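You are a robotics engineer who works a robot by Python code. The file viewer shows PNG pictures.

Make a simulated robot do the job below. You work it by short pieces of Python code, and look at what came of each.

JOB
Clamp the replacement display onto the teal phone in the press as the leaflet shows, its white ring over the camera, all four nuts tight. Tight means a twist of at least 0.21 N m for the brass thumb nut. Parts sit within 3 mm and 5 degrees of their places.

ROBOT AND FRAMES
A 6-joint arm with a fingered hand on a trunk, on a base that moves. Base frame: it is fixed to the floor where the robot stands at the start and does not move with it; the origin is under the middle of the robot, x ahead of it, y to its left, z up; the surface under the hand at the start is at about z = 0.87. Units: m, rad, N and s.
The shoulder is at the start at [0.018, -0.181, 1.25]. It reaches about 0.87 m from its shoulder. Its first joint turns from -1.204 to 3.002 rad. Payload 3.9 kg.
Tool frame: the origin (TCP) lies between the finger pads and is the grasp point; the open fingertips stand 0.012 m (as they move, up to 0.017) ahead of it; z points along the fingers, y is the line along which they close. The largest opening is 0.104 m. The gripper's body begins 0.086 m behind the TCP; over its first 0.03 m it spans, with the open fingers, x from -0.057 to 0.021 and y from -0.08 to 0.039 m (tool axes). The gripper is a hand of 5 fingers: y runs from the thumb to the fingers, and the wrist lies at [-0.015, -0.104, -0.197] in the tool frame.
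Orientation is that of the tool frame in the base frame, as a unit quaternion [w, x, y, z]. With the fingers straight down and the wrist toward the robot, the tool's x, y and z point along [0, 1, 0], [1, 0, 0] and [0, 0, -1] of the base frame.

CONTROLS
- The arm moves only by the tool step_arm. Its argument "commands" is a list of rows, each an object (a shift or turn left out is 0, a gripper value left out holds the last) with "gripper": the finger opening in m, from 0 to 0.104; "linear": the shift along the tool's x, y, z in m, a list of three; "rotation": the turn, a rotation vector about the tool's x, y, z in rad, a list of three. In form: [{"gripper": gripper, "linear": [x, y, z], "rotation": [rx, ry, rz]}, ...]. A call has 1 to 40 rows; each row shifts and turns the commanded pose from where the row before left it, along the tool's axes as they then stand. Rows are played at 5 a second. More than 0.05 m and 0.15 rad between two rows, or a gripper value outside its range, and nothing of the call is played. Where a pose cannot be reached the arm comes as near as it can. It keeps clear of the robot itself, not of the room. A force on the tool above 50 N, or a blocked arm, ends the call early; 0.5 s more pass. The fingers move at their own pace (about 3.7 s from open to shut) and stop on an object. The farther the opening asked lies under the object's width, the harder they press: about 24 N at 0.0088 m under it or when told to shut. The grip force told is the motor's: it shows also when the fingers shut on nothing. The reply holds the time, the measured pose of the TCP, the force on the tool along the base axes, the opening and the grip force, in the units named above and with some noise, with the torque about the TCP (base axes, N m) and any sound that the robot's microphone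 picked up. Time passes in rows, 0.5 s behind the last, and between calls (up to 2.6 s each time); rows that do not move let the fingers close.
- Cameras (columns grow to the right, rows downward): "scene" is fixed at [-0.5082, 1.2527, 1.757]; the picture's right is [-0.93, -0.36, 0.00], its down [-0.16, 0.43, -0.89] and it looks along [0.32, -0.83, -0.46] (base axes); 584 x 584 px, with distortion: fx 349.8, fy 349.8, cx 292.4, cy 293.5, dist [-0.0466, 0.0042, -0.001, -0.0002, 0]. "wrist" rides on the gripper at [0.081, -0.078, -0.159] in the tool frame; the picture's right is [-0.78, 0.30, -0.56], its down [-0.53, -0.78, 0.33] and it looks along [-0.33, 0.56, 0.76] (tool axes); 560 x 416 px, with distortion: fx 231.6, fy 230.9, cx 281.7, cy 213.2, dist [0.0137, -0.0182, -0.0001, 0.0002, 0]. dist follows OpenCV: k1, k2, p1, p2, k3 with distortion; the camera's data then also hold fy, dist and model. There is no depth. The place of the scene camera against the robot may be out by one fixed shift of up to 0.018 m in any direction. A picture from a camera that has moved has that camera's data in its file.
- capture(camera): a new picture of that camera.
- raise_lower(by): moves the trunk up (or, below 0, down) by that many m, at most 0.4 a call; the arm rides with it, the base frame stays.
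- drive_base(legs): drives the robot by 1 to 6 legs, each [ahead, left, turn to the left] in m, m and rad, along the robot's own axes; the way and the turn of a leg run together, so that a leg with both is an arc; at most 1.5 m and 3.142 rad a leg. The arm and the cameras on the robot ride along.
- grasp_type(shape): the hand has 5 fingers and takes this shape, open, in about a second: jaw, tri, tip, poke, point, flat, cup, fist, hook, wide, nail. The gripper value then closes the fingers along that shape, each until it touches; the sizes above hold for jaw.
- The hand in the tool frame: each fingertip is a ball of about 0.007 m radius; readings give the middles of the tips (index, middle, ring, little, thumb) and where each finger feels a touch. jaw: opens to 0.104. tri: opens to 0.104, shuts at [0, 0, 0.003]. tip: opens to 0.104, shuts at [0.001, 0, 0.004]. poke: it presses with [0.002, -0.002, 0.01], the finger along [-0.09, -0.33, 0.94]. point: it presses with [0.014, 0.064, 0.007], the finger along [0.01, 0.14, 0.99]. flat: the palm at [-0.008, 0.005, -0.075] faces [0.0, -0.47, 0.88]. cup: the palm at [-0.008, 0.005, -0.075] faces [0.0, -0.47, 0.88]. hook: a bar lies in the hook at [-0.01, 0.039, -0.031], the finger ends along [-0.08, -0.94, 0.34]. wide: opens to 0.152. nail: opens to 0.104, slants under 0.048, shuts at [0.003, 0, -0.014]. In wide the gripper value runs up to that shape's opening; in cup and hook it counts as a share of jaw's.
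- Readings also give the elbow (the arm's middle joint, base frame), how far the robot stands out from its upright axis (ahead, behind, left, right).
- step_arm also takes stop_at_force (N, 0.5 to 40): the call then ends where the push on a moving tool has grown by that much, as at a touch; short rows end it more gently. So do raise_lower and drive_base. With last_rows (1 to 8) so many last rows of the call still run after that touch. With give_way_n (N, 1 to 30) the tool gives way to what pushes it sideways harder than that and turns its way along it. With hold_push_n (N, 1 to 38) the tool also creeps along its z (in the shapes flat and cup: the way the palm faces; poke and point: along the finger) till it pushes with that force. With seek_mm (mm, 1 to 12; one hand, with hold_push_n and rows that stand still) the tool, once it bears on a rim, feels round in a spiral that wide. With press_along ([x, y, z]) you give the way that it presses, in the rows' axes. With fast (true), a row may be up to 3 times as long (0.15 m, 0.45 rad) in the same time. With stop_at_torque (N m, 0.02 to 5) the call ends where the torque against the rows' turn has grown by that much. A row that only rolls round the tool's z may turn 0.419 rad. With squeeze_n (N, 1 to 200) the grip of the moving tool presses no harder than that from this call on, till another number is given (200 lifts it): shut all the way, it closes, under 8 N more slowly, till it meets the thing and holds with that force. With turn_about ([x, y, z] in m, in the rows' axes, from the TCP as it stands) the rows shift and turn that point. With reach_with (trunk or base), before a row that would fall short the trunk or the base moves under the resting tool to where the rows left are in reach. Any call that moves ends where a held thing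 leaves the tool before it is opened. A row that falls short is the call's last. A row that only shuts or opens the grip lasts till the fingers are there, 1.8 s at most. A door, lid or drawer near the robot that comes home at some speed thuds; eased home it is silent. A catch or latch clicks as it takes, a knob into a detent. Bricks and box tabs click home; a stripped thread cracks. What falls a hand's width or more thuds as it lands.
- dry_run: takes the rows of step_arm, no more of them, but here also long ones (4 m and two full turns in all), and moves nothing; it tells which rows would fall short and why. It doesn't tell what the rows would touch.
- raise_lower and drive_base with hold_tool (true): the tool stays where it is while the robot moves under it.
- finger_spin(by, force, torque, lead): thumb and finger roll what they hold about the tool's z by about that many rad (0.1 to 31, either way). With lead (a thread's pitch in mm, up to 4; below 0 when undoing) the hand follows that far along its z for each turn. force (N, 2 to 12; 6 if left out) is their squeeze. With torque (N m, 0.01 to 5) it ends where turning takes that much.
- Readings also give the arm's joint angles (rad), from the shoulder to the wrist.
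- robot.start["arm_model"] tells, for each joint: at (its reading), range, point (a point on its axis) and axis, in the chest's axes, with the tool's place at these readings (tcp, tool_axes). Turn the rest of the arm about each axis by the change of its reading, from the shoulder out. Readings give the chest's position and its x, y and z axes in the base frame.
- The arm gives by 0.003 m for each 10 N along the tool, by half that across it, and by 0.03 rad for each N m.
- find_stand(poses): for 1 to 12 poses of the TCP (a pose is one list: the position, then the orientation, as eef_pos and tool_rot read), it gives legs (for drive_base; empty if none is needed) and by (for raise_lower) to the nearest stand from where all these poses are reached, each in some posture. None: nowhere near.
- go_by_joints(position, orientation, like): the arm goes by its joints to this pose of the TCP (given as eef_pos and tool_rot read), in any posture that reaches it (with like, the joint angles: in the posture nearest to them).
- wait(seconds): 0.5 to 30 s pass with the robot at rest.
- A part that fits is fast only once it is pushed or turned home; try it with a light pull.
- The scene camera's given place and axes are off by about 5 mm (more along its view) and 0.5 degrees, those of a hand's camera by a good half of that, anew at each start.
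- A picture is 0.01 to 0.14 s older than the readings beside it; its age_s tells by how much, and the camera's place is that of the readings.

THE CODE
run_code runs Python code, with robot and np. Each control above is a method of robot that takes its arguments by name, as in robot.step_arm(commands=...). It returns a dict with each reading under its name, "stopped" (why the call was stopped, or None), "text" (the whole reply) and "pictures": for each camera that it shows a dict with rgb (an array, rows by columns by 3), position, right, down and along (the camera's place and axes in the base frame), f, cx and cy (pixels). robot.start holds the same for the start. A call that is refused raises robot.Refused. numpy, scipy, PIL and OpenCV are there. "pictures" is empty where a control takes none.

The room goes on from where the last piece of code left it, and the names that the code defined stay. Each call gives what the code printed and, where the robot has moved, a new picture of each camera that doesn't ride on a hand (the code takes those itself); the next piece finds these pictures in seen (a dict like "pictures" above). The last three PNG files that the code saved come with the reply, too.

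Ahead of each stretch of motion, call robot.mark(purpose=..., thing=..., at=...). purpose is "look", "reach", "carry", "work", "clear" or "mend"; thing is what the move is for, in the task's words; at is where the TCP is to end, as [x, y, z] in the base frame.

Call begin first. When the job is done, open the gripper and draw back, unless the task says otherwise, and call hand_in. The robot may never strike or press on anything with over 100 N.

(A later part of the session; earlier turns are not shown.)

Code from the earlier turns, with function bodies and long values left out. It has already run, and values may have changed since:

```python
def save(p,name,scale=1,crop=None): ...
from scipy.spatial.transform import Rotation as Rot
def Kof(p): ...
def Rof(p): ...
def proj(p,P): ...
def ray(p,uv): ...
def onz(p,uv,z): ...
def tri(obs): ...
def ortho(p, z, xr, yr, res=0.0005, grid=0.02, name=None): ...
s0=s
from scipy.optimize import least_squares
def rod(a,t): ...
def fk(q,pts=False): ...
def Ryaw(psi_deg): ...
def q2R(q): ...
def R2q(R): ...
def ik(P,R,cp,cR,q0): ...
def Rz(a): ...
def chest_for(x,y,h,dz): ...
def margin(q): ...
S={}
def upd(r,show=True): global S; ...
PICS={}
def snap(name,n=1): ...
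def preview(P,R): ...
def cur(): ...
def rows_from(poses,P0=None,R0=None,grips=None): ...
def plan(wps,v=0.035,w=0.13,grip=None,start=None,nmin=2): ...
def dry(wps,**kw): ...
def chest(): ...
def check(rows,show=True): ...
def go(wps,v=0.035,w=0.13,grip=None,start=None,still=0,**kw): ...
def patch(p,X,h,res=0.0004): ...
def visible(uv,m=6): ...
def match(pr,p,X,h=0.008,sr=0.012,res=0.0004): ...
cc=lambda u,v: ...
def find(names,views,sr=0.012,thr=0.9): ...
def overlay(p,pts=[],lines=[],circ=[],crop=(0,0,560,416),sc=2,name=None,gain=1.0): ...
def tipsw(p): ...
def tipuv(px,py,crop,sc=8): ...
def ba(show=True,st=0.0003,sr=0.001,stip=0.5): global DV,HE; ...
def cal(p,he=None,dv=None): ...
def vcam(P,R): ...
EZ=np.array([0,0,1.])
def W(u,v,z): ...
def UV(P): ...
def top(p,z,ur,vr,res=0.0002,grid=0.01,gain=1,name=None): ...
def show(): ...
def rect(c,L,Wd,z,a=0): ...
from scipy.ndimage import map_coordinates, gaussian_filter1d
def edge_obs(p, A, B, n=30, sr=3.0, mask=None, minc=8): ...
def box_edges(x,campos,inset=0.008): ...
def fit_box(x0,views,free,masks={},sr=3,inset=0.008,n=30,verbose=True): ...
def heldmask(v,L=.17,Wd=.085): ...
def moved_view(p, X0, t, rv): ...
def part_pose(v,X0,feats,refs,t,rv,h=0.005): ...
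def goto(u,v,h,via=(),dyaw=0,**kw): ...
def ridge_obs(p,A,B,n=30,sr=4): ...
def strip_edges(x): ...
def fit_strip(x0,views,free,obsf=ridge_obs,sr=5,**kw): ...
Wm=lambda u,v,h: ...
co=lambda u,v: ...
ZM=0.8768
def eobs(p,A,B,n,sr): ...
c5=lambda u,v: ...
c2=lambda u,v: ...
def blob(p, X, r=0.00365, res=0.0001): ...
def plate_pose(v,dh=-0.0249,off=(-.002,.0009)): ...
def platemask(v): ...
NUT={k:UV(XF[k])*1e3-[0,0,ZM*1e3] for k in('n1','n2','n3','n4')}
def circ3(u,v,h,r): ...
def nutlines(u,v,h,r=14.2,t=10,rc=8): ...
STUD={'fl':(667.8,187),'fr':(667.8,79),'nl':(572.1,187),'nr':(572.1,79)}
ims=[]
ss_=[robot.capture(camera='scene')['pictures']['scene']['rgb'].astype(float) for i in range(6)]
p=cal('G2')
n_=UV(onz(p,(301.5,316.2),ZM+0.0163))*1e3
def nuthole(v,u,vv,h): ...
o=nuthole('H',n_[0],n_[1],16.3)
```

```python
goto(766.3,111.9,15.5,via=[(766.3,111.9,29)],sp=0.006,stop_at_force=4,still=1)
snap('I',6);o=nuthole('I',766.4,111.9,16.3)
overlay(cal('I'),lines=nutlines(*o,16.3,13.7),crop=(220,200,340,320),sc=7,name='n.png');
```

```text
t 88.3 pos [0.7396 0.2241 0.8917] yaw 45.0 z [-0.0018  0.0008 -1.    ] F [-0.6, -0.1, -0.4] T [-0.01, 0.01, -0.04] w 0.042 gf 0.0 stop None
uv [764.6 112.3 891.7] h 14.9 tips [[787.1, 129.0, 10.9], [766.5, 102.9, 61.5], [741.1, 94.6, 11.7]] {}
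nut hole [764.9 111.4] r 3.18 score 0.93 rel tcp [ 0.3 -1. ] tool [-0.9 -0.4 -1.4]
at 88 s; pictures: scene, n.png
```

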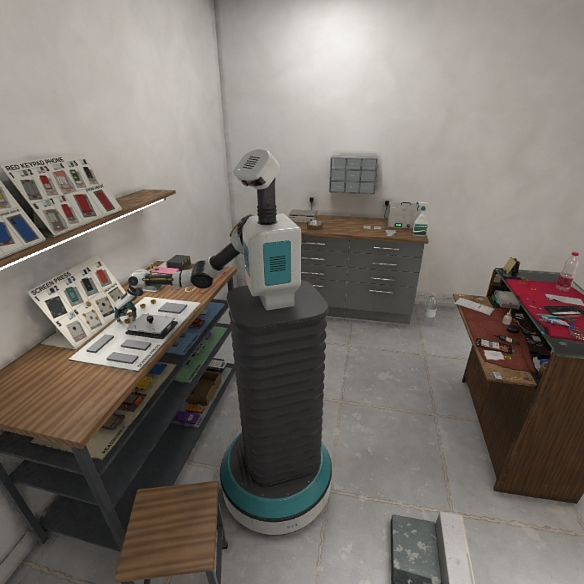

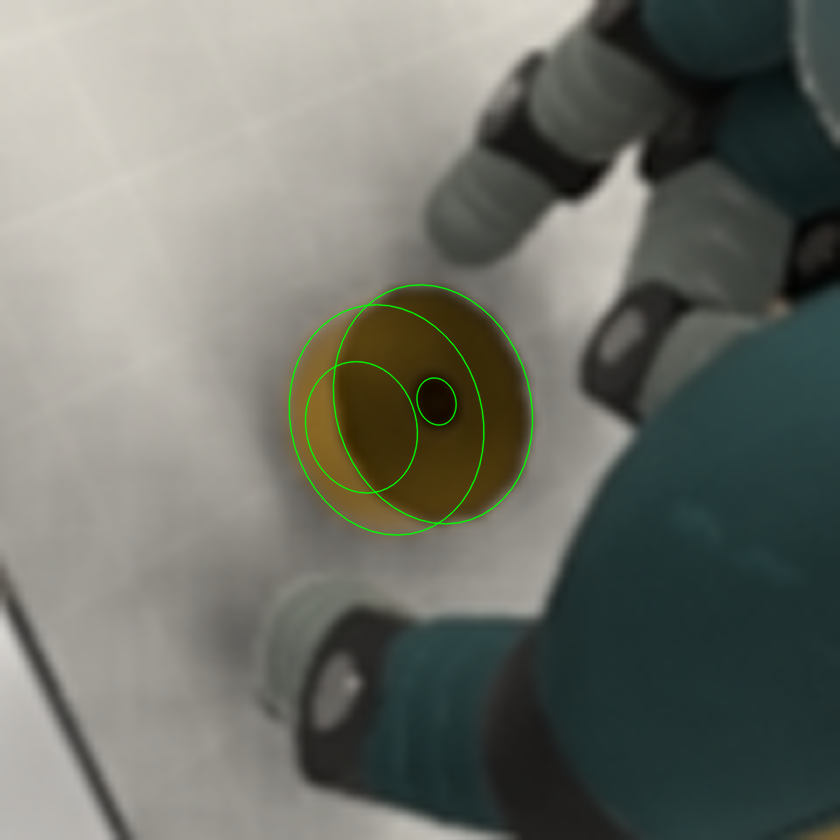

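```python
upd(robot.step_arm(commands=[{'gripper':0.018},{}],squeeze_n=8));show()
snap('J',6);o=nuthole('J',765,111.6,16.3)
assert S['gripper_width']>0.022 and S['touch'][0] and S['touch'][4]
robot.mark(purpose='carry',thing='first brass thumb nut',at=Wm(*STUD['fl'],60).tolist())
go([(Wm(764.6,112.3,42),45),(Wm(735,135,76),50),(Wm(680,178,82),60),(Wm(667.5,187.3,78),60)],v=0.018,still=2);show()
snap('K',8);p=cal('K');u=UV(p['tcp'])*1e3-[0,0,ZM*1e3];o=nuthole('K',u[0],u[1],u[2]+1.4)
def studlines(k,d=(0,0)): 
    a,b=np.array(STUD[k])+d;return [circ3(a,b,48,2.3),circ3(a,b,34.3,3.65)]
overlay(p,lines=nutlines(*o,u[2]+1.4,13.7)+studlines('fl'),crop=(210,200,330,320),sc=7,name='n.png');
overlay(p,lines=sum([studlines(k) for k in STUD],[]),crop=(0,100,400,416),sc=2.8,name='w1.png');
```

```text
t 89.8 pos [0.7396 0.2238 0.8915] yaw 45.0 z [-0.0018  0.0008 -1.    ] F [0.3, -0.2, 1.4] T [0.01, 0.01, 0.0] w 0.0268 gf 4.0 stop None
uv [764.6 112.  891.5] h 14.7 tips [[779.8, 124.3, 11.0], [766.5, 102.1, 69.6], [748.6, 99.8, 11.2]] {'mean force': [-0.04, -0.02, 0.14], 'touch': [[0.0018, 0.0149, 0.0042], None, None, None, [0.0002, -0.0136, 0.003]]}
nut hole [764.6 111.5] r 3.14 score 0.92 rel tcp [ 0.  -0.5] tool [-0.4 -0.3 -1.6]
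t 92.5 pos [0.6337 0.2843 0.9555] yaw 59.6 z [ 0.  0. -1.] F [0.0, -0.5, -0.3] T [0.02, 0.01, 0.02] w 0.0269 gf 3.5 stop None
uv [668.8 187.5 955.5] h 78.7 tips [[680.4, 203.2, 75.0], [674.3, 179.2, 133.0], [657.0, 173.5, 76.0]] {'mean force': [-0.25, -0.03, -0.35], 'touch': [[0.0021, 0.0154, 0.0043], None, None, None, [0.0001, -0.0123, 0.0037]]}
nut hole [668.6 188.2] r 3.22 score 0.88 rel tcp [-0.1  0.7] tool [ 0.5  0.4 -1.4]
at 93 s; pictures: scene, n.png, w1.png
```

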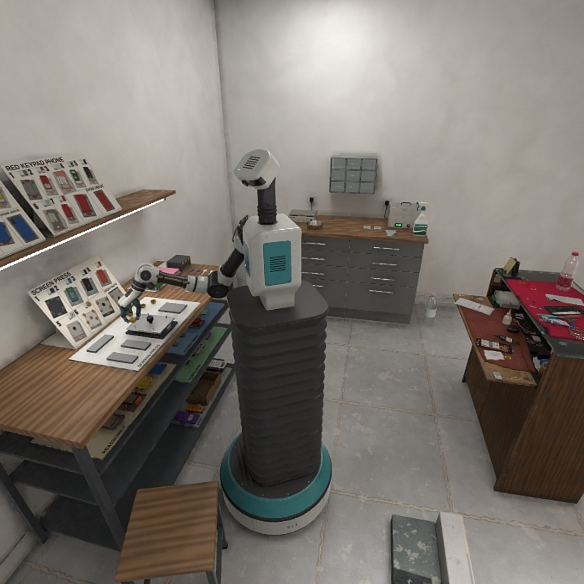

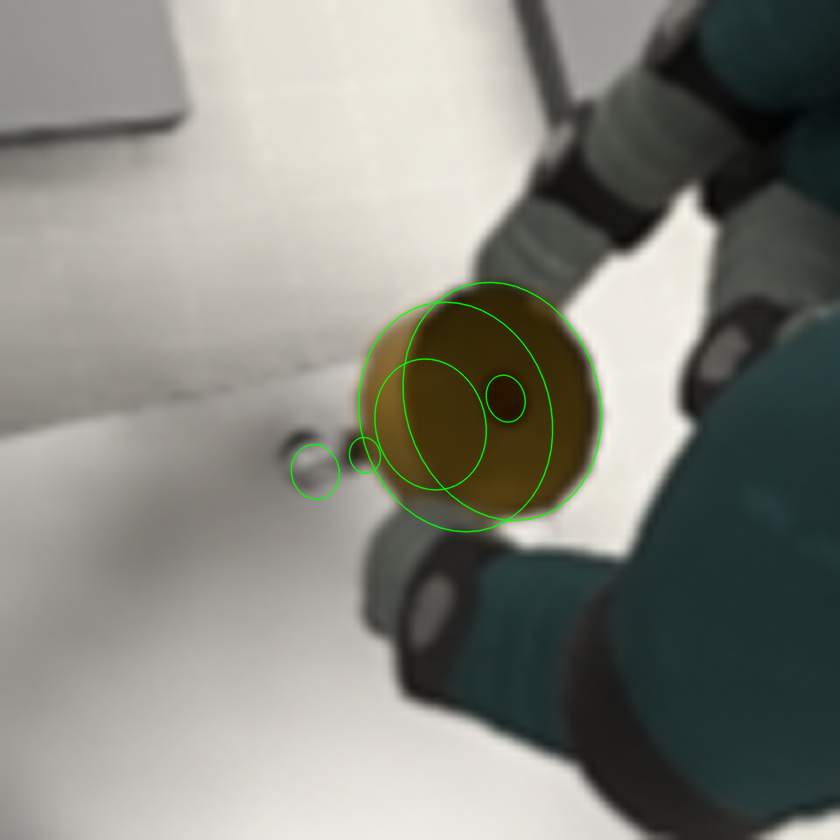

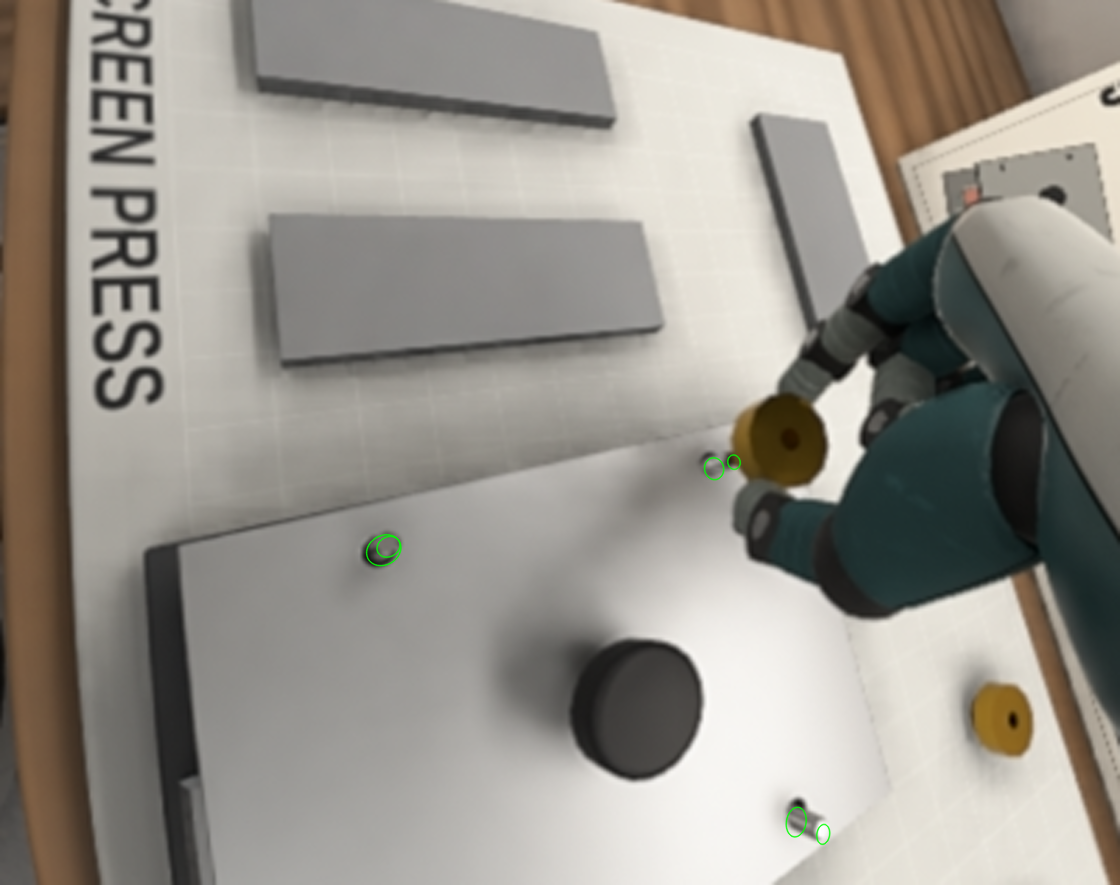

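```python
from scipy.spatial import ConvexHull
def nutmask_contour(p,c):
    img=p['rgb'].astype(float);out=[]
    for a in np.linspace(0,2*np.pi,72,endpoint=False):
        rr=np.arange(8,28,0.1);q=c+np.outer(rr,[np.cos(a),np.sin(a)])
        pr=np.stack([map_coordinates(img[...,k],[q[:,1],q[:,0]],order=1) for k in range(3)],1)
        sat=(pr[:,0]-pr[:,2])/(pr[:,0]+5)
        idx=np.where(sat<0.3)[0]
        if len(idx)==0 or idx[0]<20:continue
        g=gaussian_filter1d(pr[:,2],5,order=1);lo=max(idx[0]-15,0);j=lo+g[lo:idx[0]+15].argmax();out.append(q[j])
    return np.array(out)
def nutcirc(x,dz,r):
    t=np.linspace(0,2*np.pi,90);D=Rot.from_rotvec(W(x[3],x[4],0.))
    return W(*x[:3])+D.apply(np.stack([r*np.cos(t),r*np.sin(t),np.full(90,dz)],1))
def fit_nut(v,u,vv,h,free=(0,1,3,4,5),show_=True):
    p=cal(v);X,r,c=blob(p,Wm(u,vv,h),r=0.003);hu=proj(p,X)[0];x=np.r_[UV(X),0,0,0.0136,0.010];free=list(free)
    C=nutmask_contour(p,proj(p,X-0.005*EZ)[0])
    def f(y):
        x[free]=y;Q=proj(p,np.vstack([nutcirc(x,0,x[5]),nutcirc(x,-x[6],x[5])]));E=ConvexHull(Q).equations
        return np.r_[(C@E[:,:2].T+E[:,2]).max(1),3*(proj(p,W(*x[:3]))[0]-hu)]
    o=least_squares(f,x[free],loss='soft_l1',f_scale=0.4,x_scale=1e-3,diff_step=None);f(o.x)
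    B=nutcirc(x,-0.016,0)[0];T=W(*x[:3]);ax=p['R'].T@(B-T)/0.016
    if show_:print(v,'top',np.round((x[:3]-[0,0,ZM])*1e3,1),'bottom',np.round((UV(B)-[0,0,ZM])*1e3,1),'tilt',np.round(np.degrees(x[3:5]),1),'r,t',np.round(x[5:]*1e3,1),'tool top',np.round(p['R'].T@(T-p['tcp'])*1e3,1),'axis',np.round(ax,3),'rms %.2f'%np.sqrt(np.mean(o.fun**2)))
    return x.copy()
for v in 'HI':fit_nut(v,765.5,111.6,16.3,free=(0,1,5,6))
ims=[]
for v,a in(('I',(765,111.5,16.3)),('J',(765,111.5,16.3)),('K',(668.6,188.2,80.3))):
    x=fit_nut(v,*a)
    ims.append(overlay(cal(v),lines=[nutcirc(x,0,x[5]),nutcirc(x,-.01,x[5])],crop=(240,228,304,292),sc=7,gain=1.6))
save(np.hstack(ims),'n.png')
p=cal('K')
ims=[top(cal(v),ZM+hh/1e3,(STUD[k][0]/1e3-.015,STUD[k][0]/1e3+.015),(STUD[k][1]/1e3-.015,STUD[k][1]/1e3+.015),0.0001,0.005)[:299,:299] for v in 'KF' for hh in(48,) for k in('fl','fr','nl','nr')]
save(np.vstack([np.hstack(ims[:4]),np.hstack(ims[4:])]),'o1.png')
```

```text
H top [766.3 111.8  16.3] bottom [766.3 111.8   0.3] tilt [0. 0.] r,t [13.4 10.8] tool top [-1.3  1.  20.3] axis [-0.002  0.001  1.   ] rms 0.28
I top [765.  111.3  16.3] bottom [765.  111.3   0.3] tilt [0. 0.] r,t [13.3 10.7] tool top [-1.  -0.3 -1.4] axis [-0.002  0.001  1.   ] rms 0.42
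I top [764.8 111.4  16.3] bottom [764.9 111.3   0.3] tilt [-0.1 -0.5] r,t [13.4 10. ] tool top [-0.9 -0.4 -1.4] axis [-0.008  0.007  1.   ] rms 0.44
J top [764.5 111.6  16.3] bottom [765.4 112.1   0.3] tilt [ 1.9 -3.4] r,t [13.3 10. ] tool top [-0.3 -0.3 -1.6] axis [-0.01   0.068  0.998] rms 1.00
K top [668.2 188.2  80.3] bottom [669.  188.9  64.3] tilt [ 2.6 -3. ] r,t [13.3 10. ] tool top [ 0.9  0.2 -1.6] axis [-0.012  0.068  0.998] rms 1.07
at 93 s; pictures: n.png, o1.png
```

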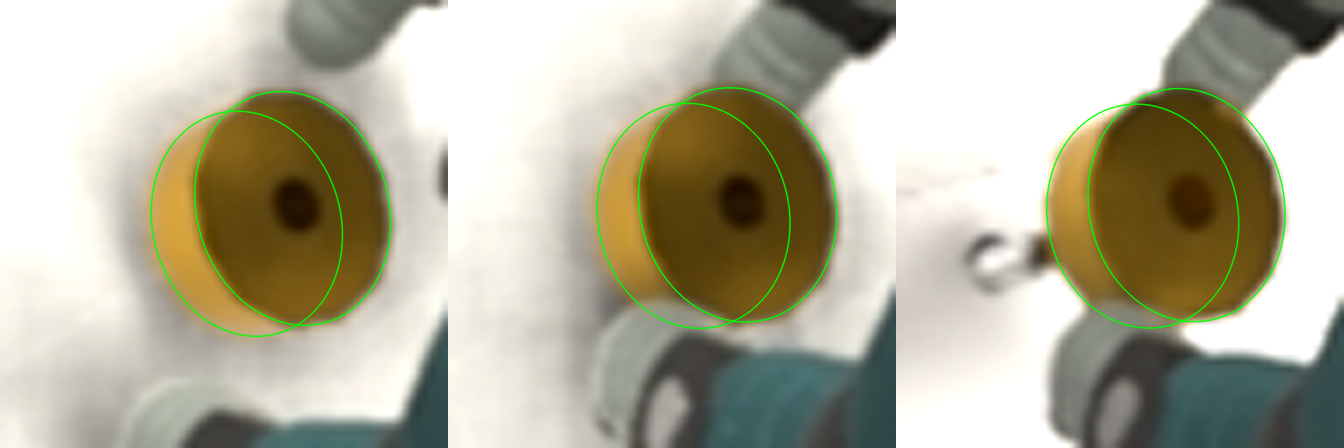

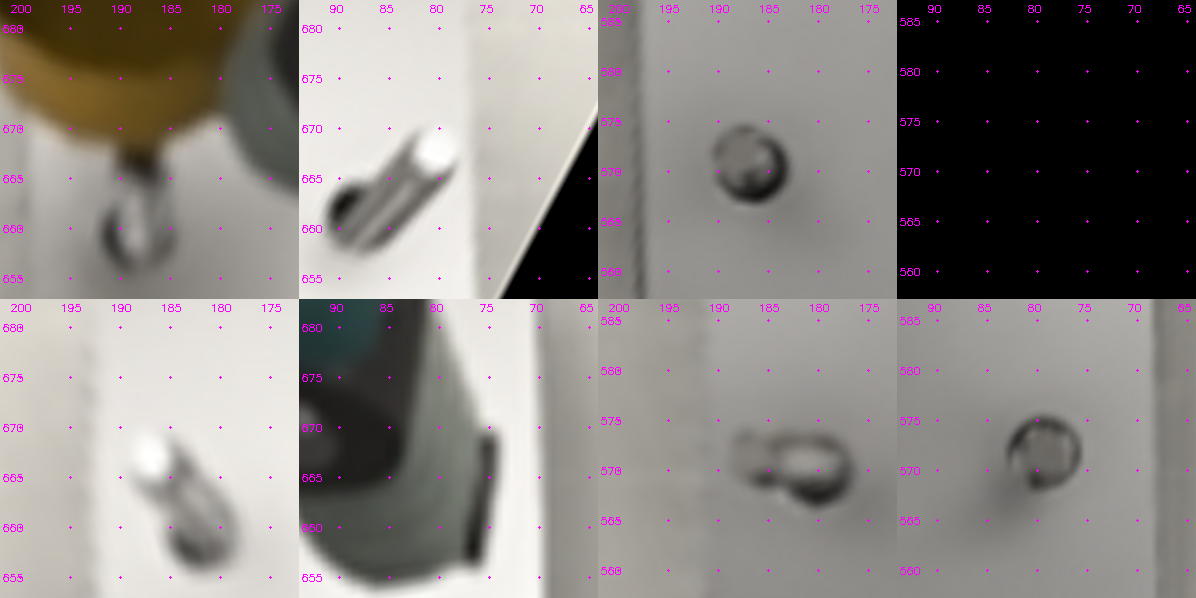

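```python
def studviews(v,name='o1.png',ks=('fl','fr','nl','nr'),hh=48):
    ims=[top(cal(v),ZM+hh/1e3,(STUD[k][0]/1e3-.015,STUD[k][0]/1e3+.015),(STUD[k][1]/1e3-.015,STUD[k][1]/1e3+.015),0.0001,0.005)[:299,:299] for k in ks]
    save(np.hstack(ims),name)
def hh(): return UV(np.array(S['eef_pos']))*1e3-[0,0,ZM*1e3]
goto(667.8,187.3,65.5,via=[(667.8,187.3,73)],sp=0.004,stop_at_force=3,still=1)
snap('L',8);u=hh();o=nuthole('L',u[0],u[1],u[2]+1.6);studviews('L')
overlay(cal('L'),crop=(210,200,330,320),sc=7,name='n.png');
```

```text
t 94.1 pos [0.6332 0.284  0.9428] yaw 59.6 z [ 0.  0. -1.] F [-0.4, 0.2, 0.5] T [-0.01, 0.0, -0.01] w 0.0244 gf 3.4 stop None
uv [668.2 187.3 942.8] h 66.0 tips [[680.4, 203.0, 62.2], [673.7, 179.0, 120.3], [655.1, 172.8, 62.4]] {'touch': [[0.0016, 0.0145, 0.0039], None, None, None, [0.0016, -0.0134, 0.0037]]}
nut hole [667.9 188.6] r 3.12 score 0.94 rel tcp [-0.3  1.4] tool [ 1.1  0.9 -1.6]
at 94 s; pictures: scene, o1.png, n.png
```

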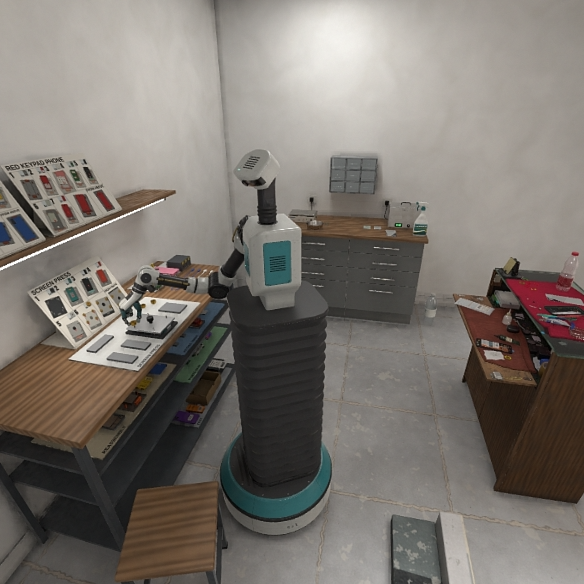

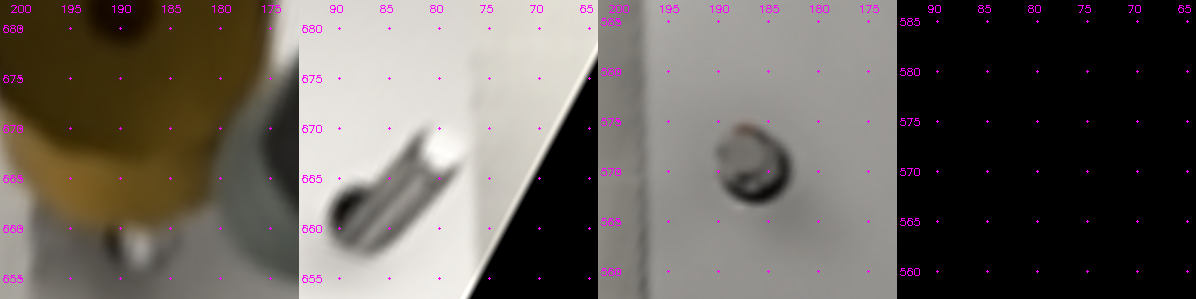

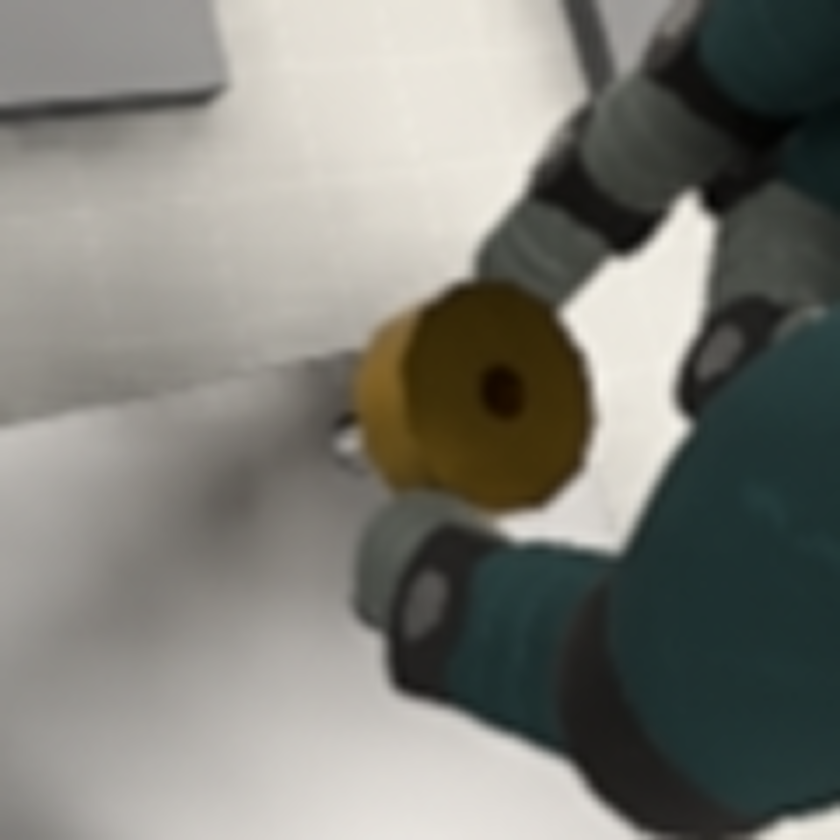

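```python
goto(667.6,186.4,52,via=[(667.6,186.4,64.5)],sp=0.0015,stop_at_force=2,still=1)
snap('M',8);u=hh();o=nuthole('M',u[0],u[1],u[2]+1.6);studviews('M')
overlay(cal('M'),crop=(210,200,330,320),sc=7,name='n.png');print(S['text'])
```

```text
t 96.6 pos [0.6324 0.2831 0.9276] yaw 59.6 z [ 0.0025  0.0014 -1.    ] F [1.0, 1.6, 0.7] T [0.0, 0.04, 0.02] w 0.0256 gf 3.2 stop None
uv [667.3 186.5 927.6] h 50.8 tips [[679.5, 202.3, 47.0], [672.3, 178.7, 105.1], [654.9, 171.7, 48.3]] {'touch': [[0.0008, 0.0151, 0.0037], None, None, None, [0.0004, -0.0136, 0.0031]]}
nut hole [668.4 187.5] r 3.01 score 0.97 rel tcp [1.1 1. ] tool [-0.3  1.5 -1.6]
time_s: 96.6
eef_pos: [0.6324, 0.2831, 0.9276]
tool_rot: [0.001, 0.262, 0.965, 0.001]
wrist_force: [1.0, 1.6, 0.7]
ft_torque: [0.0, 0.04, 0.02]
gripper_width: 0.0256
gripper_force: 3.2
shape: tip
fingertips: [[0.0004, 0.0199, 0.0038], [-0.0089, -0.0028, -0.0543], [-0.0253, -0.0053, -0.0615], [-0.0372, -0.007, -0.0673], [0.0004, -0.0193, 0.0025]]
touch: [[0.0008, 0.0151, 0.0037], -, -, -, [0.0004, -0.0136, 0.0031]]
joint angles: [0.386, 0.36, 0.0, 1.496, 0.597, -1.285, -0.4]
elbow: [0.3067, 0.0657, 1.0774]
joints allow a turn about the tool's z of: [2.618, -1.047]
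trunk travel left (down, up): [-0.454, 0.003]
robot x, y, heading: [0.0006, 0.2096, 0.663]
stands out: [0.596, 0.304, 0.286, 0.423]
chest position: [-0.0203, 0.1828, 1.3515]
chest axes: [[0.7873, 0.6166, -0.0013], [-0.6166, 0.7872, 0.0028], [0.0027, -0.0014, 1.0]]
at 97 s; pictures: scene, o1.png, n.png
```

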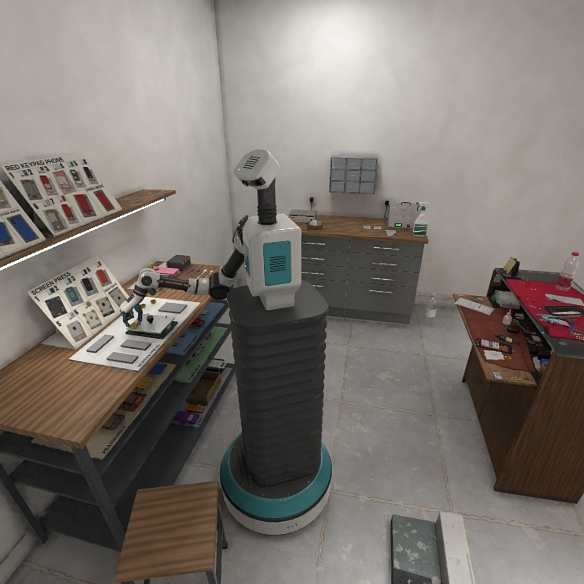

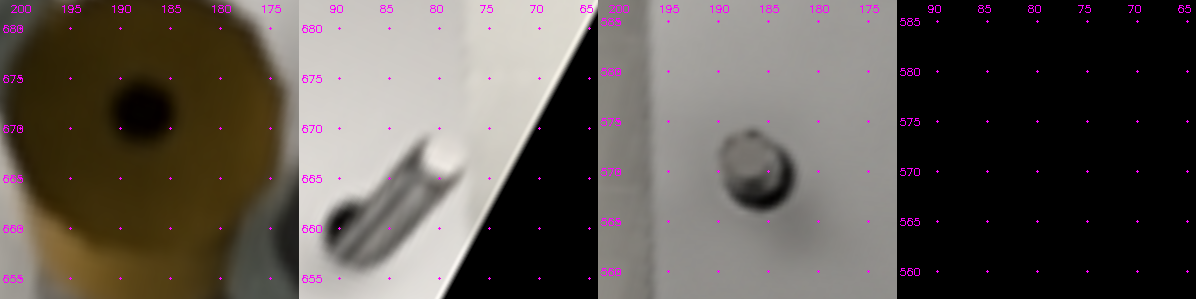

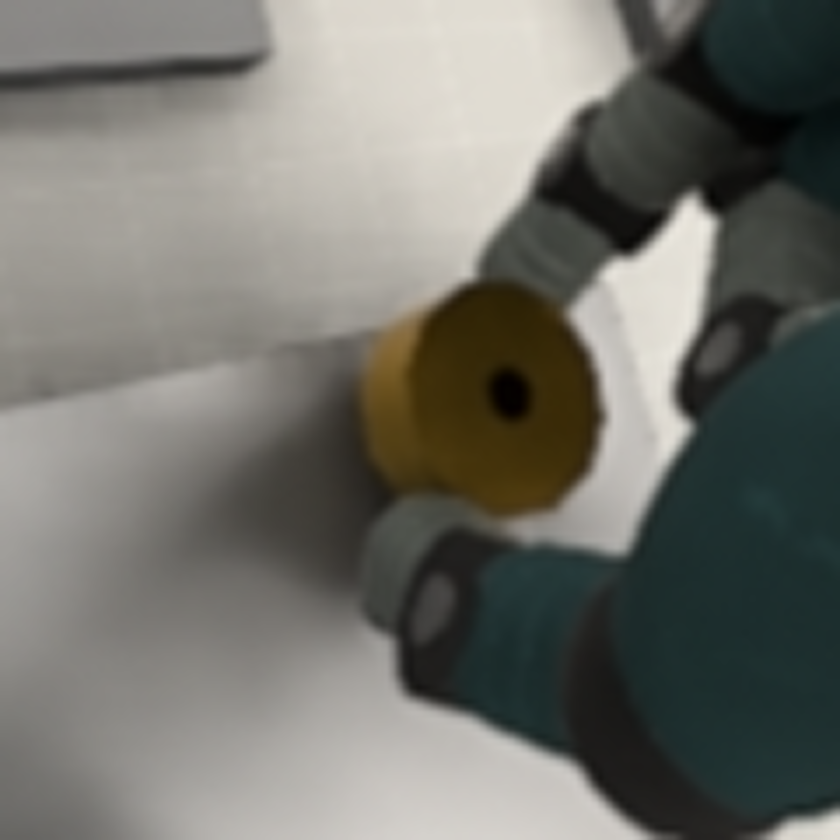

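```python
upd(robot.wait(seconds=0.6));show()
def nut_h(v,k,d=(0,0),h0=52):
    # height of a nut's top, from where its hole's ray passes the stud's axis
    p=cal(v);a=np.array(STUD[k])+d;X,r,c=blob(p,Wm(a[0],a[1],h0),r=0.003);dd=X-p['position'];A=Wm(a[0],a[1],0)
    t=((A-p['position'])[:2]@dd[:2])/(dd[:2]@dd[:2]);Y=p['position']+t*dd
    print(v,k,'top h %.1f'%((Y[2]-ZM)*1e3),'miss %.1f'%(np.linalg.norm((Y-A)[:2])*1e3),'score %.2f'%c);return (Y[2]-ZM)*1e3
snap('M2',8);nut_h('M','fl',(-.8,0));nut_h('M2','fl',(-.8,0));studviews('M2')
```

```text
t 97.3 pos [0.6323 0.2829 0.9274] yaw 59.6 z [ 0.0025  0.0014 -1.    ] F [1.1, 1.4, 1.5] T [0.0, 0.02, 0.01] w 0.0257 gf 4.0 stop None
uv [667.2 186.3 927.4] h 50.6 tips [[679.4, 202.1, 46.8], [672.2, 178.5, 104.9], [654.8, 171.6, 48.1]] {'mean force': [0.39, 1.32, 0.9], 'touch': [[0.0007, 0.015, 0.0046], None, None, None, [0.0004, -0.0135, 0.0029]]}
M fl top h 54.4 miss 0.4 score 0.98
M2 fl top h 54.3 miss 0.3 score 0.98
at 97 s; pictures: scene, o1.png
```

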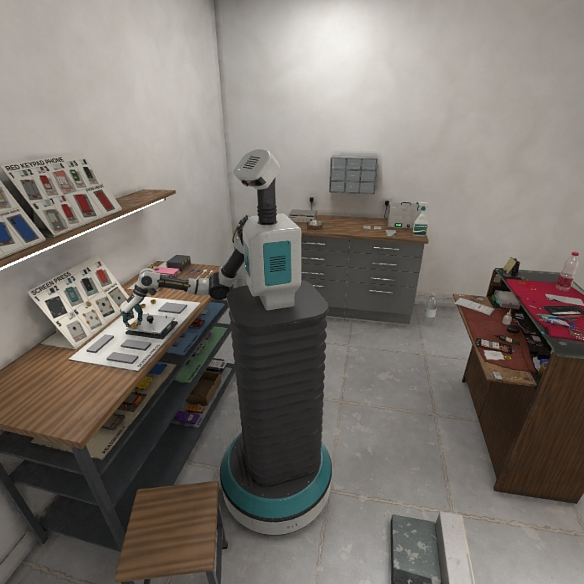

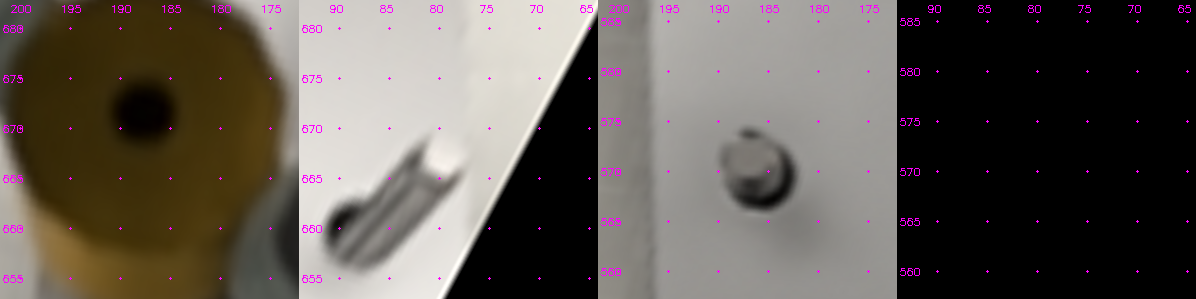

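```python
robot.mark(purpose='work',thing='first brass thumb nut',at=Wm(*STUD['fl'],49).tolist())
upd(robot.finger_spin(by=6.3,force=6,torque=0.1,lead=0.8));show();print(S['text'])
snap('N',8);nut_h('N','fl',(-.8,0));studviews('N')
overlay(cal('N'),crop=(210,200,330,320),sc=7,name='n.png');
```

```text
t 117.8 pos [0.6323 0.2827 0.9274] yaw 59.6 z [ 0.  0. -1.] F [0.1, 1.0, 0.5] T [-0.02, -0.01, 0.03] w 0.0329 gf 0.0 stop None
uv [667.1 186.1 927.4] h 50.6 tips [[677.8, 208.9, 45.9], [672.9, 179.2, 97.4], [658.2, 165.1, 48.0]] {}
time_s: 117.8
eef_pos: [0.6323, 0.2827, 0.9274]
tool_rot: [0.0, 0.262, 0.965, 0.0]
wrist_force: [0.1, 1.0, 0.5]
ft_torque: [-0.02, -0.01, 0.03]
gripper_width: 0.0329
gripper_force: 0.0
shape: tip
fingertips: [[0.006, 0.0244, 0.0047], [-0.0088, -0.0018, -0.0468], [-0.0249, -0.0061, -0.0558], [-0.0368, -0.0074, -0.0611], [-0.0063, -0.022, 0.0026]]
joint angles: [0.386, 0.36, 0.0, 1.491, 0.597, -1.283, -0.403]
elbow: [0.3067, 0.0657, 1.0774]
trunk travel left (down, up): [-0.454, 0.003]
robot x, y, heading: [0.0006, 0.2095, 0.663]
stands out: [0.596, 0.304, 0.286, 0.424]
chest position: [-0.0203, 0.1825, 1.3515]
chest axes: [[0.7873, 0.6166, -0.0012], [-0.6166, 0.7873, 0.0029], [0.0027, -0.0016, 1.0]]
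fingers rolled: 6.266
strokes: 10
N fl top h 53.9 miss 0.1 score 0.92
at 118 s; pictures: scene, o1.png, n.png
```

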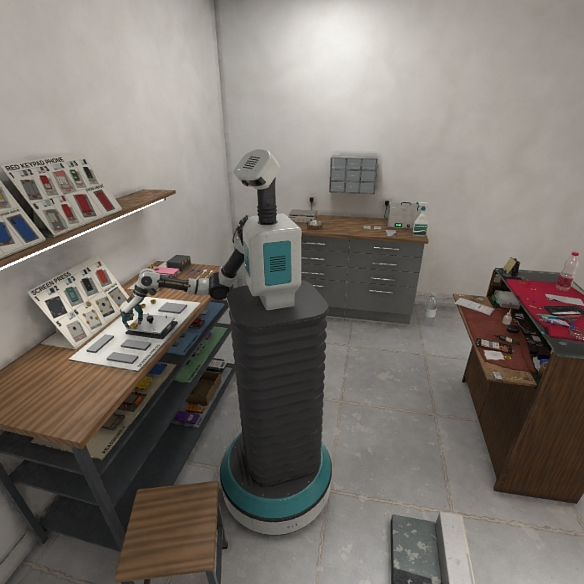

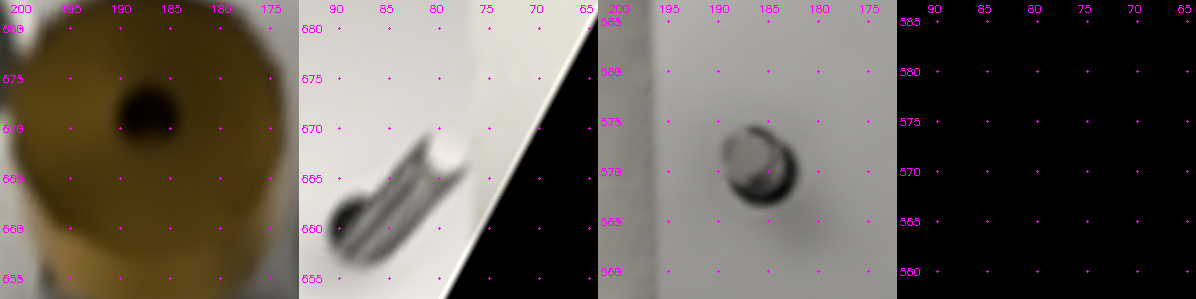

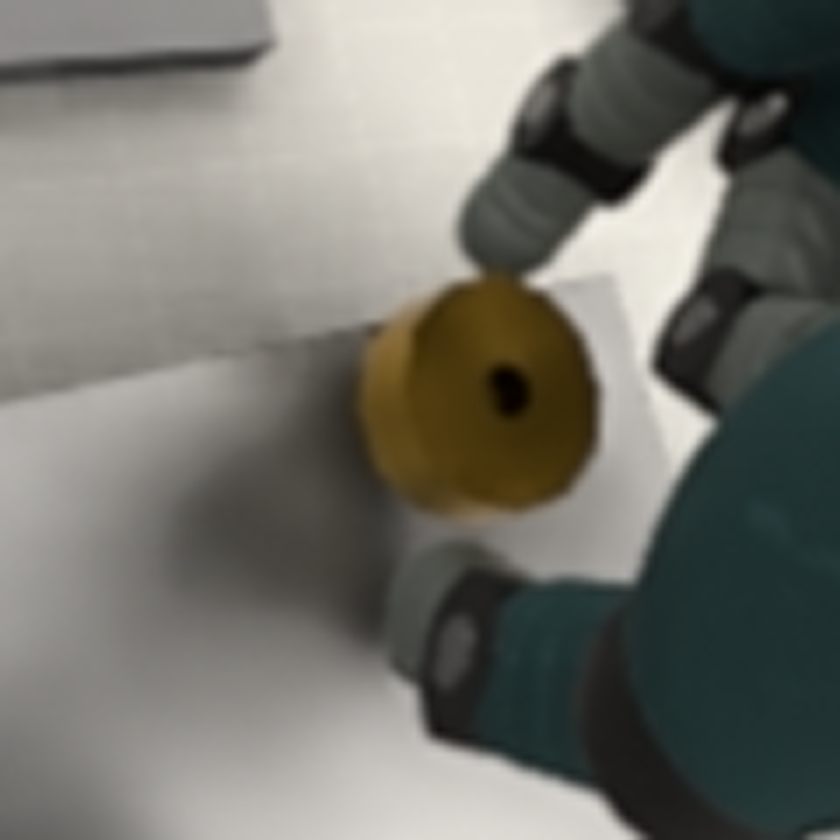

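```python
upd(robot.finger_spin(by=12.6,force=6,torque=0.1,lead=0.8));show();print(S['text'].split('chest axes')[1])
snap('O',8);nut_h('O','fl',(-.8,0));studviews('O')
overlay(cal('O'),crop=(210,200,330,320),sc=7,name='n.png');
save(np.hstack([PICS[k]['rgb'][200:416,30:330] for k in 'NO']),'w1.png',2.2)
```

```text
t 156.2 pos [0.6333 0.283  0.927 ] yaw 59.6 z [ 0.  0. -1.] F [-0.1, -0.1, 0.1] T [0.0, 0.06, -0.04] w 0.0282 gf 0.2 stop None
uv [668.2 186.3 927. ] h 50.2 tips [[676.7, 208.5, 46.5], [672.9, 178.1, 100.3], [661.2, 165.7, 47.2]] {'mean force': [0.69, 0.16, 0.0]}
: [[0.7873, 0.6166, -0.0011], [-0.6166, 0.7873, 0.0029], [0.0027, -0.0016, 1.0]]
fingers rolled: 12.584
strokes: 18
O fl top h 52.1 miss 0.0 score 0.83
at 156 s; pictures: scene, o1.png, n.png, w1.png
```

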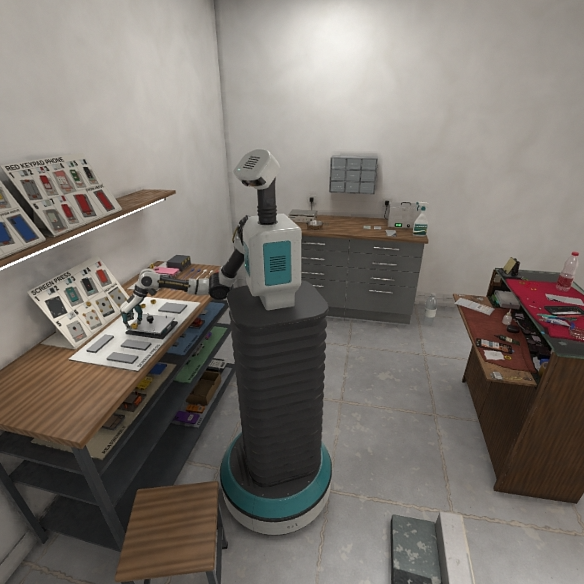

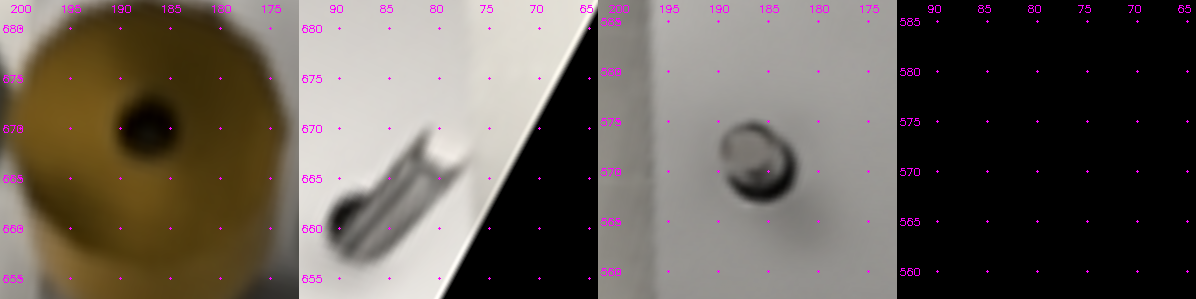

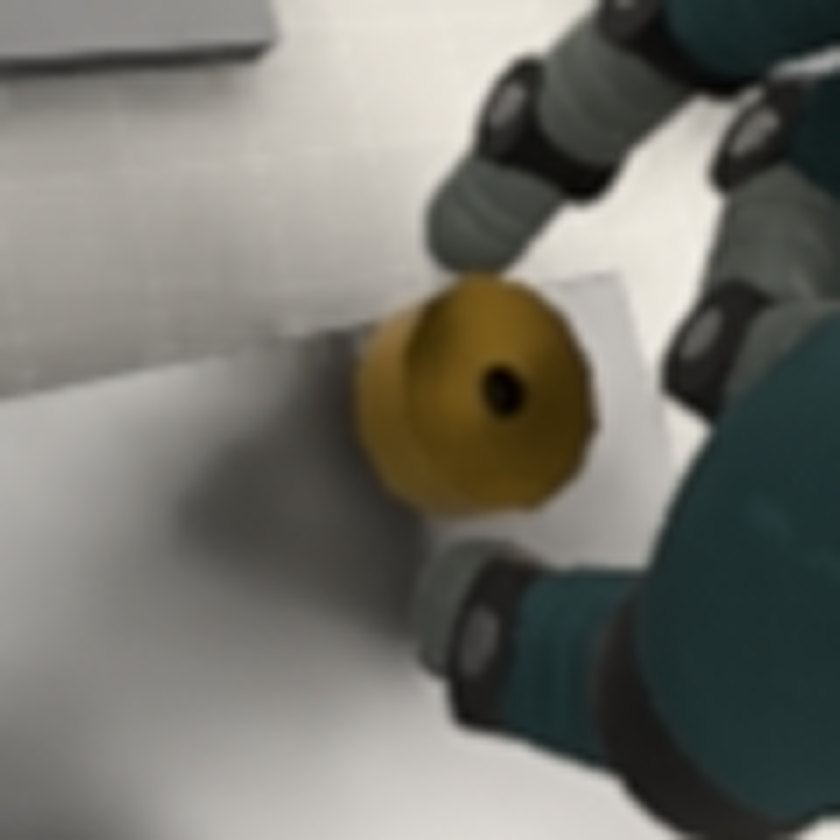

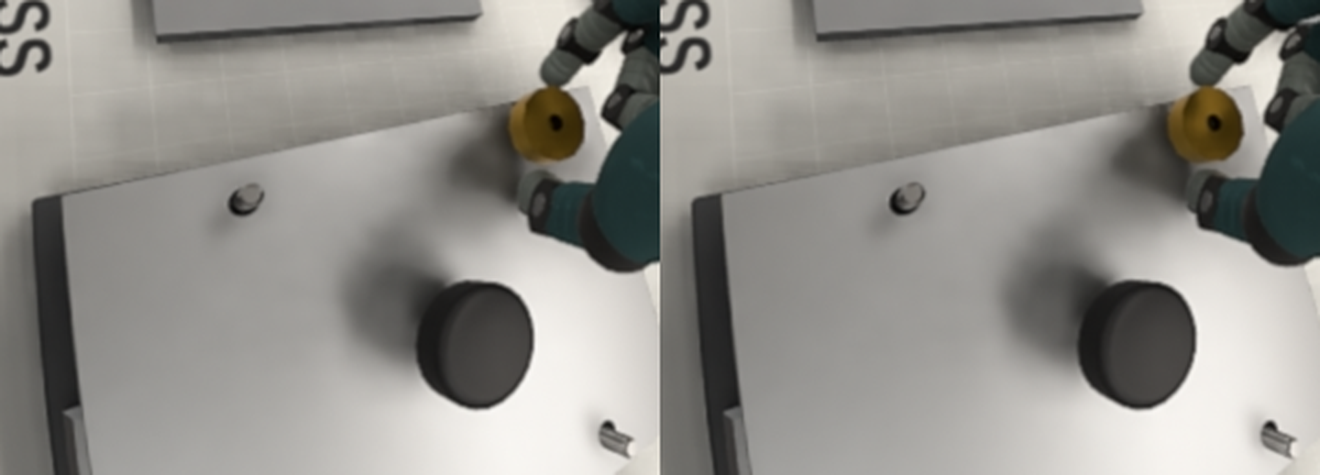

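```python
upd(robot.finger_spin(by=12.6,force=6,torque=0.1,lead=0.8));show();print(S['text'].split('chest axes')[1])
snap('P',8);nut_h('P','fl',(-.8,0),50.5);studviews('P')
overlay(cal('P'),crop=(210,200,330,320),sc=7,name='n.png');
save(np.hstack([PICS[k]['rgb'][200:416,30:330] for k in 'OP']),'w1.png',2.2)
```

```text
t 179.0 pos [0.6338 0.2847 0.9225] yaw 68.8 z [-0.0052  0.005  -1.    ] F [-0.1, -0.1, 0.9] T [-0.01, 0.05, -0.01] w 0.0313 gf 0.1 stop the twist at the wrist rose to the torque asked for
uv [668.9 187.9 922.5] h 45.7 tips [[678.4, 206.2, 42.3], [675.7, 181.4, 104.1], [659.0, 167.2, 43.6]] {'mean force': [0.47, 0.71, 1.08], 'touch': [None, None, None, None, [0.0011, -0.0271, 0.0115]]}
: [[0.7873, 0.6166, -0.0011], [-0.6166, 0.7873, 0.0028], [0.0026, -0.0015, 1.0]]
fingers rolled: 1.798
strokes: 4
stopped: the twist at the wrist rose to the torque asked for
P fl top h 50.9 miss 0.1 score 0.97
at 179 s; pictures: scene, o1.png, n.png, w1.png
```

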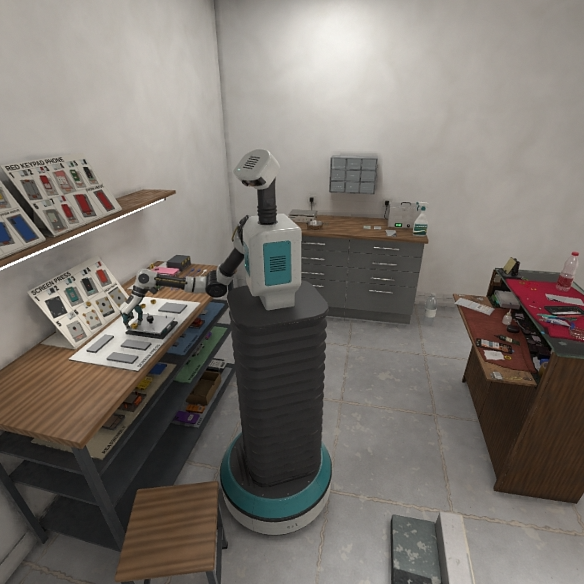

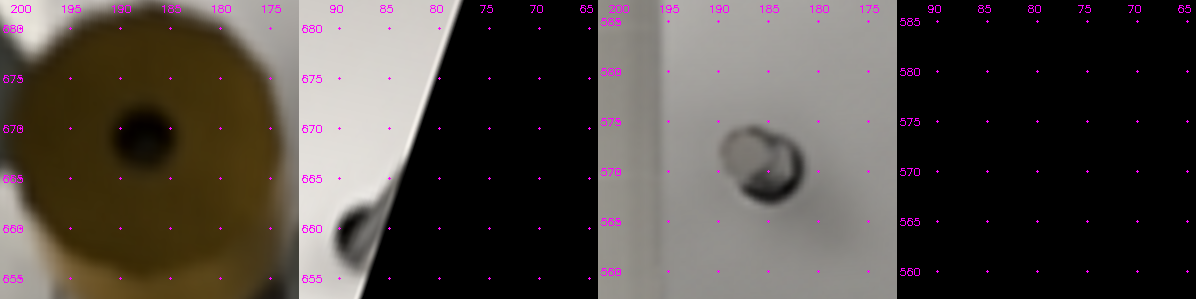

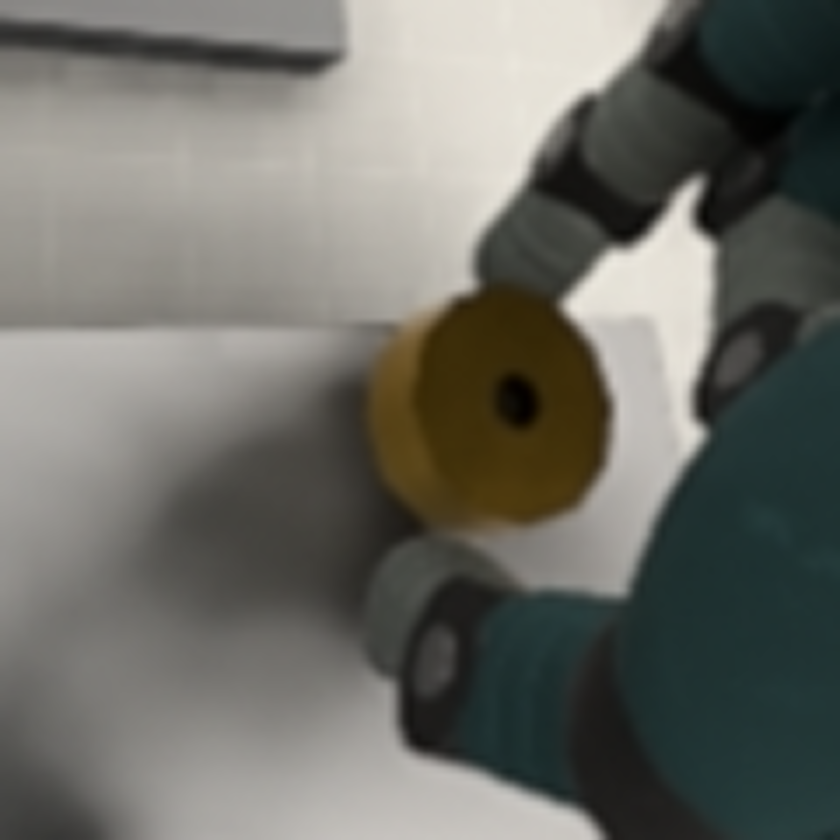

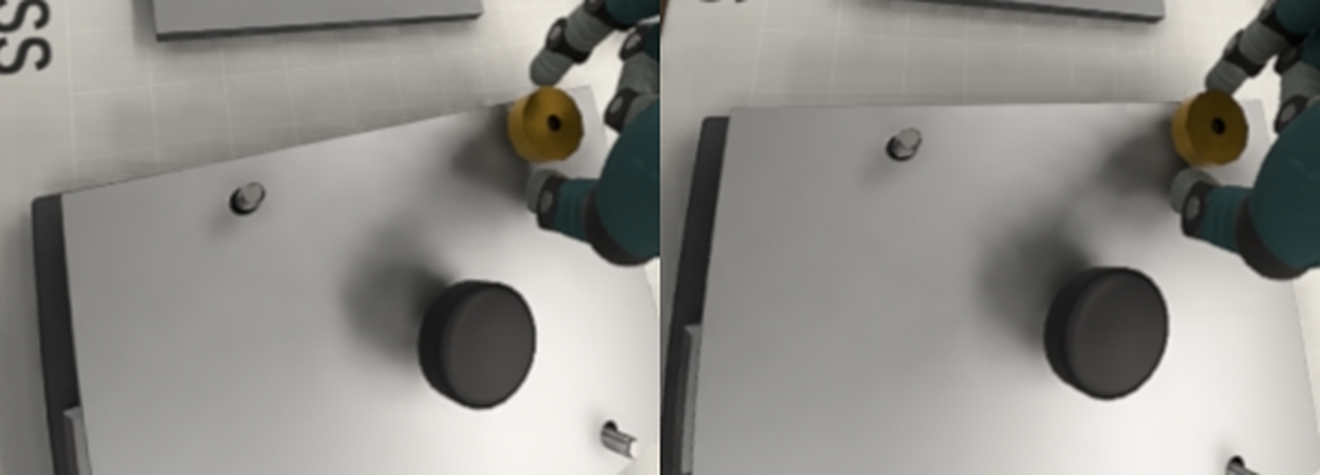

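```python
u=hh();goto(u[0]-0.7,u[1]-0.5,u[2]+3,sp=0.003)
upd(robot.finger_spin(by=3.0,force=12,torque=0.3));show();print(S['text'].split('chest axes')[1])
snap('Q',8);nut_h('Q','fl',(-.8,0),50.5)
overlay(cal('Q'),crop=(210,200,330,320),sc=7,name='n.png');
def nuttop(v,k,h=50.6,gain=1.6): return top(cal(v),ZM+h/1e3,(STUD[k][0]/1e3-.02,STUD[k][0]/1e3+.02),(STUD[k][1]/1e3-.02,STUD[k][1]/1e3+.02),0.0001,0.01,gain)[:399,:399]
save(np.hstack([nuttop(v,'fl') for v in 'OPQ']),'o1.png')
```

```text
t 180.1 pos [0.6326 0.2836 0.9256] yaw 68.8 z [-0.0052  0.005  -1.    ] F [0.1, 0.5, -0.1] T [0.06, -0.01, -0.01] w 0.0305 gf 0.0 stop None
uv [667.6 187.  925.6] h 48.8 tips [[677.2, 207.6, 45.8], [672.9, 179.2, 97.3], [655.7, 166.8, 45.5]] {}
t 199.2 pos [0.6323 0.2839 0.926 ] yaw 69.3 z [-0.0068  0.0073 -1.    ] F [0.2, -1.0, 0.3] T [-0.02, 0.0, 0.01] w 0.0437 gf 0.0 stop the twist at the wrist rose to the torque asked for
uv [667.3 187.3 926. ] h 49.2 tips [[680.6, 211.7, 45.5], [673.6, 179.0, 95.9], [653.3, 162.3, 46.4]] {}
: [[0.7873, 0.6166, -0.0012], [-0.6166, 0.7873, 0.003], [0.0028, -0.0016, 1.0]]
fingers rolled: 0.785
strokes: 2
stopped: the twist at the wrist rose to the torque asked for
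Q fl top h 51.0 miss 0.3 score 0.92
at 199 s; pictures: scene, n.png, o1.png
```

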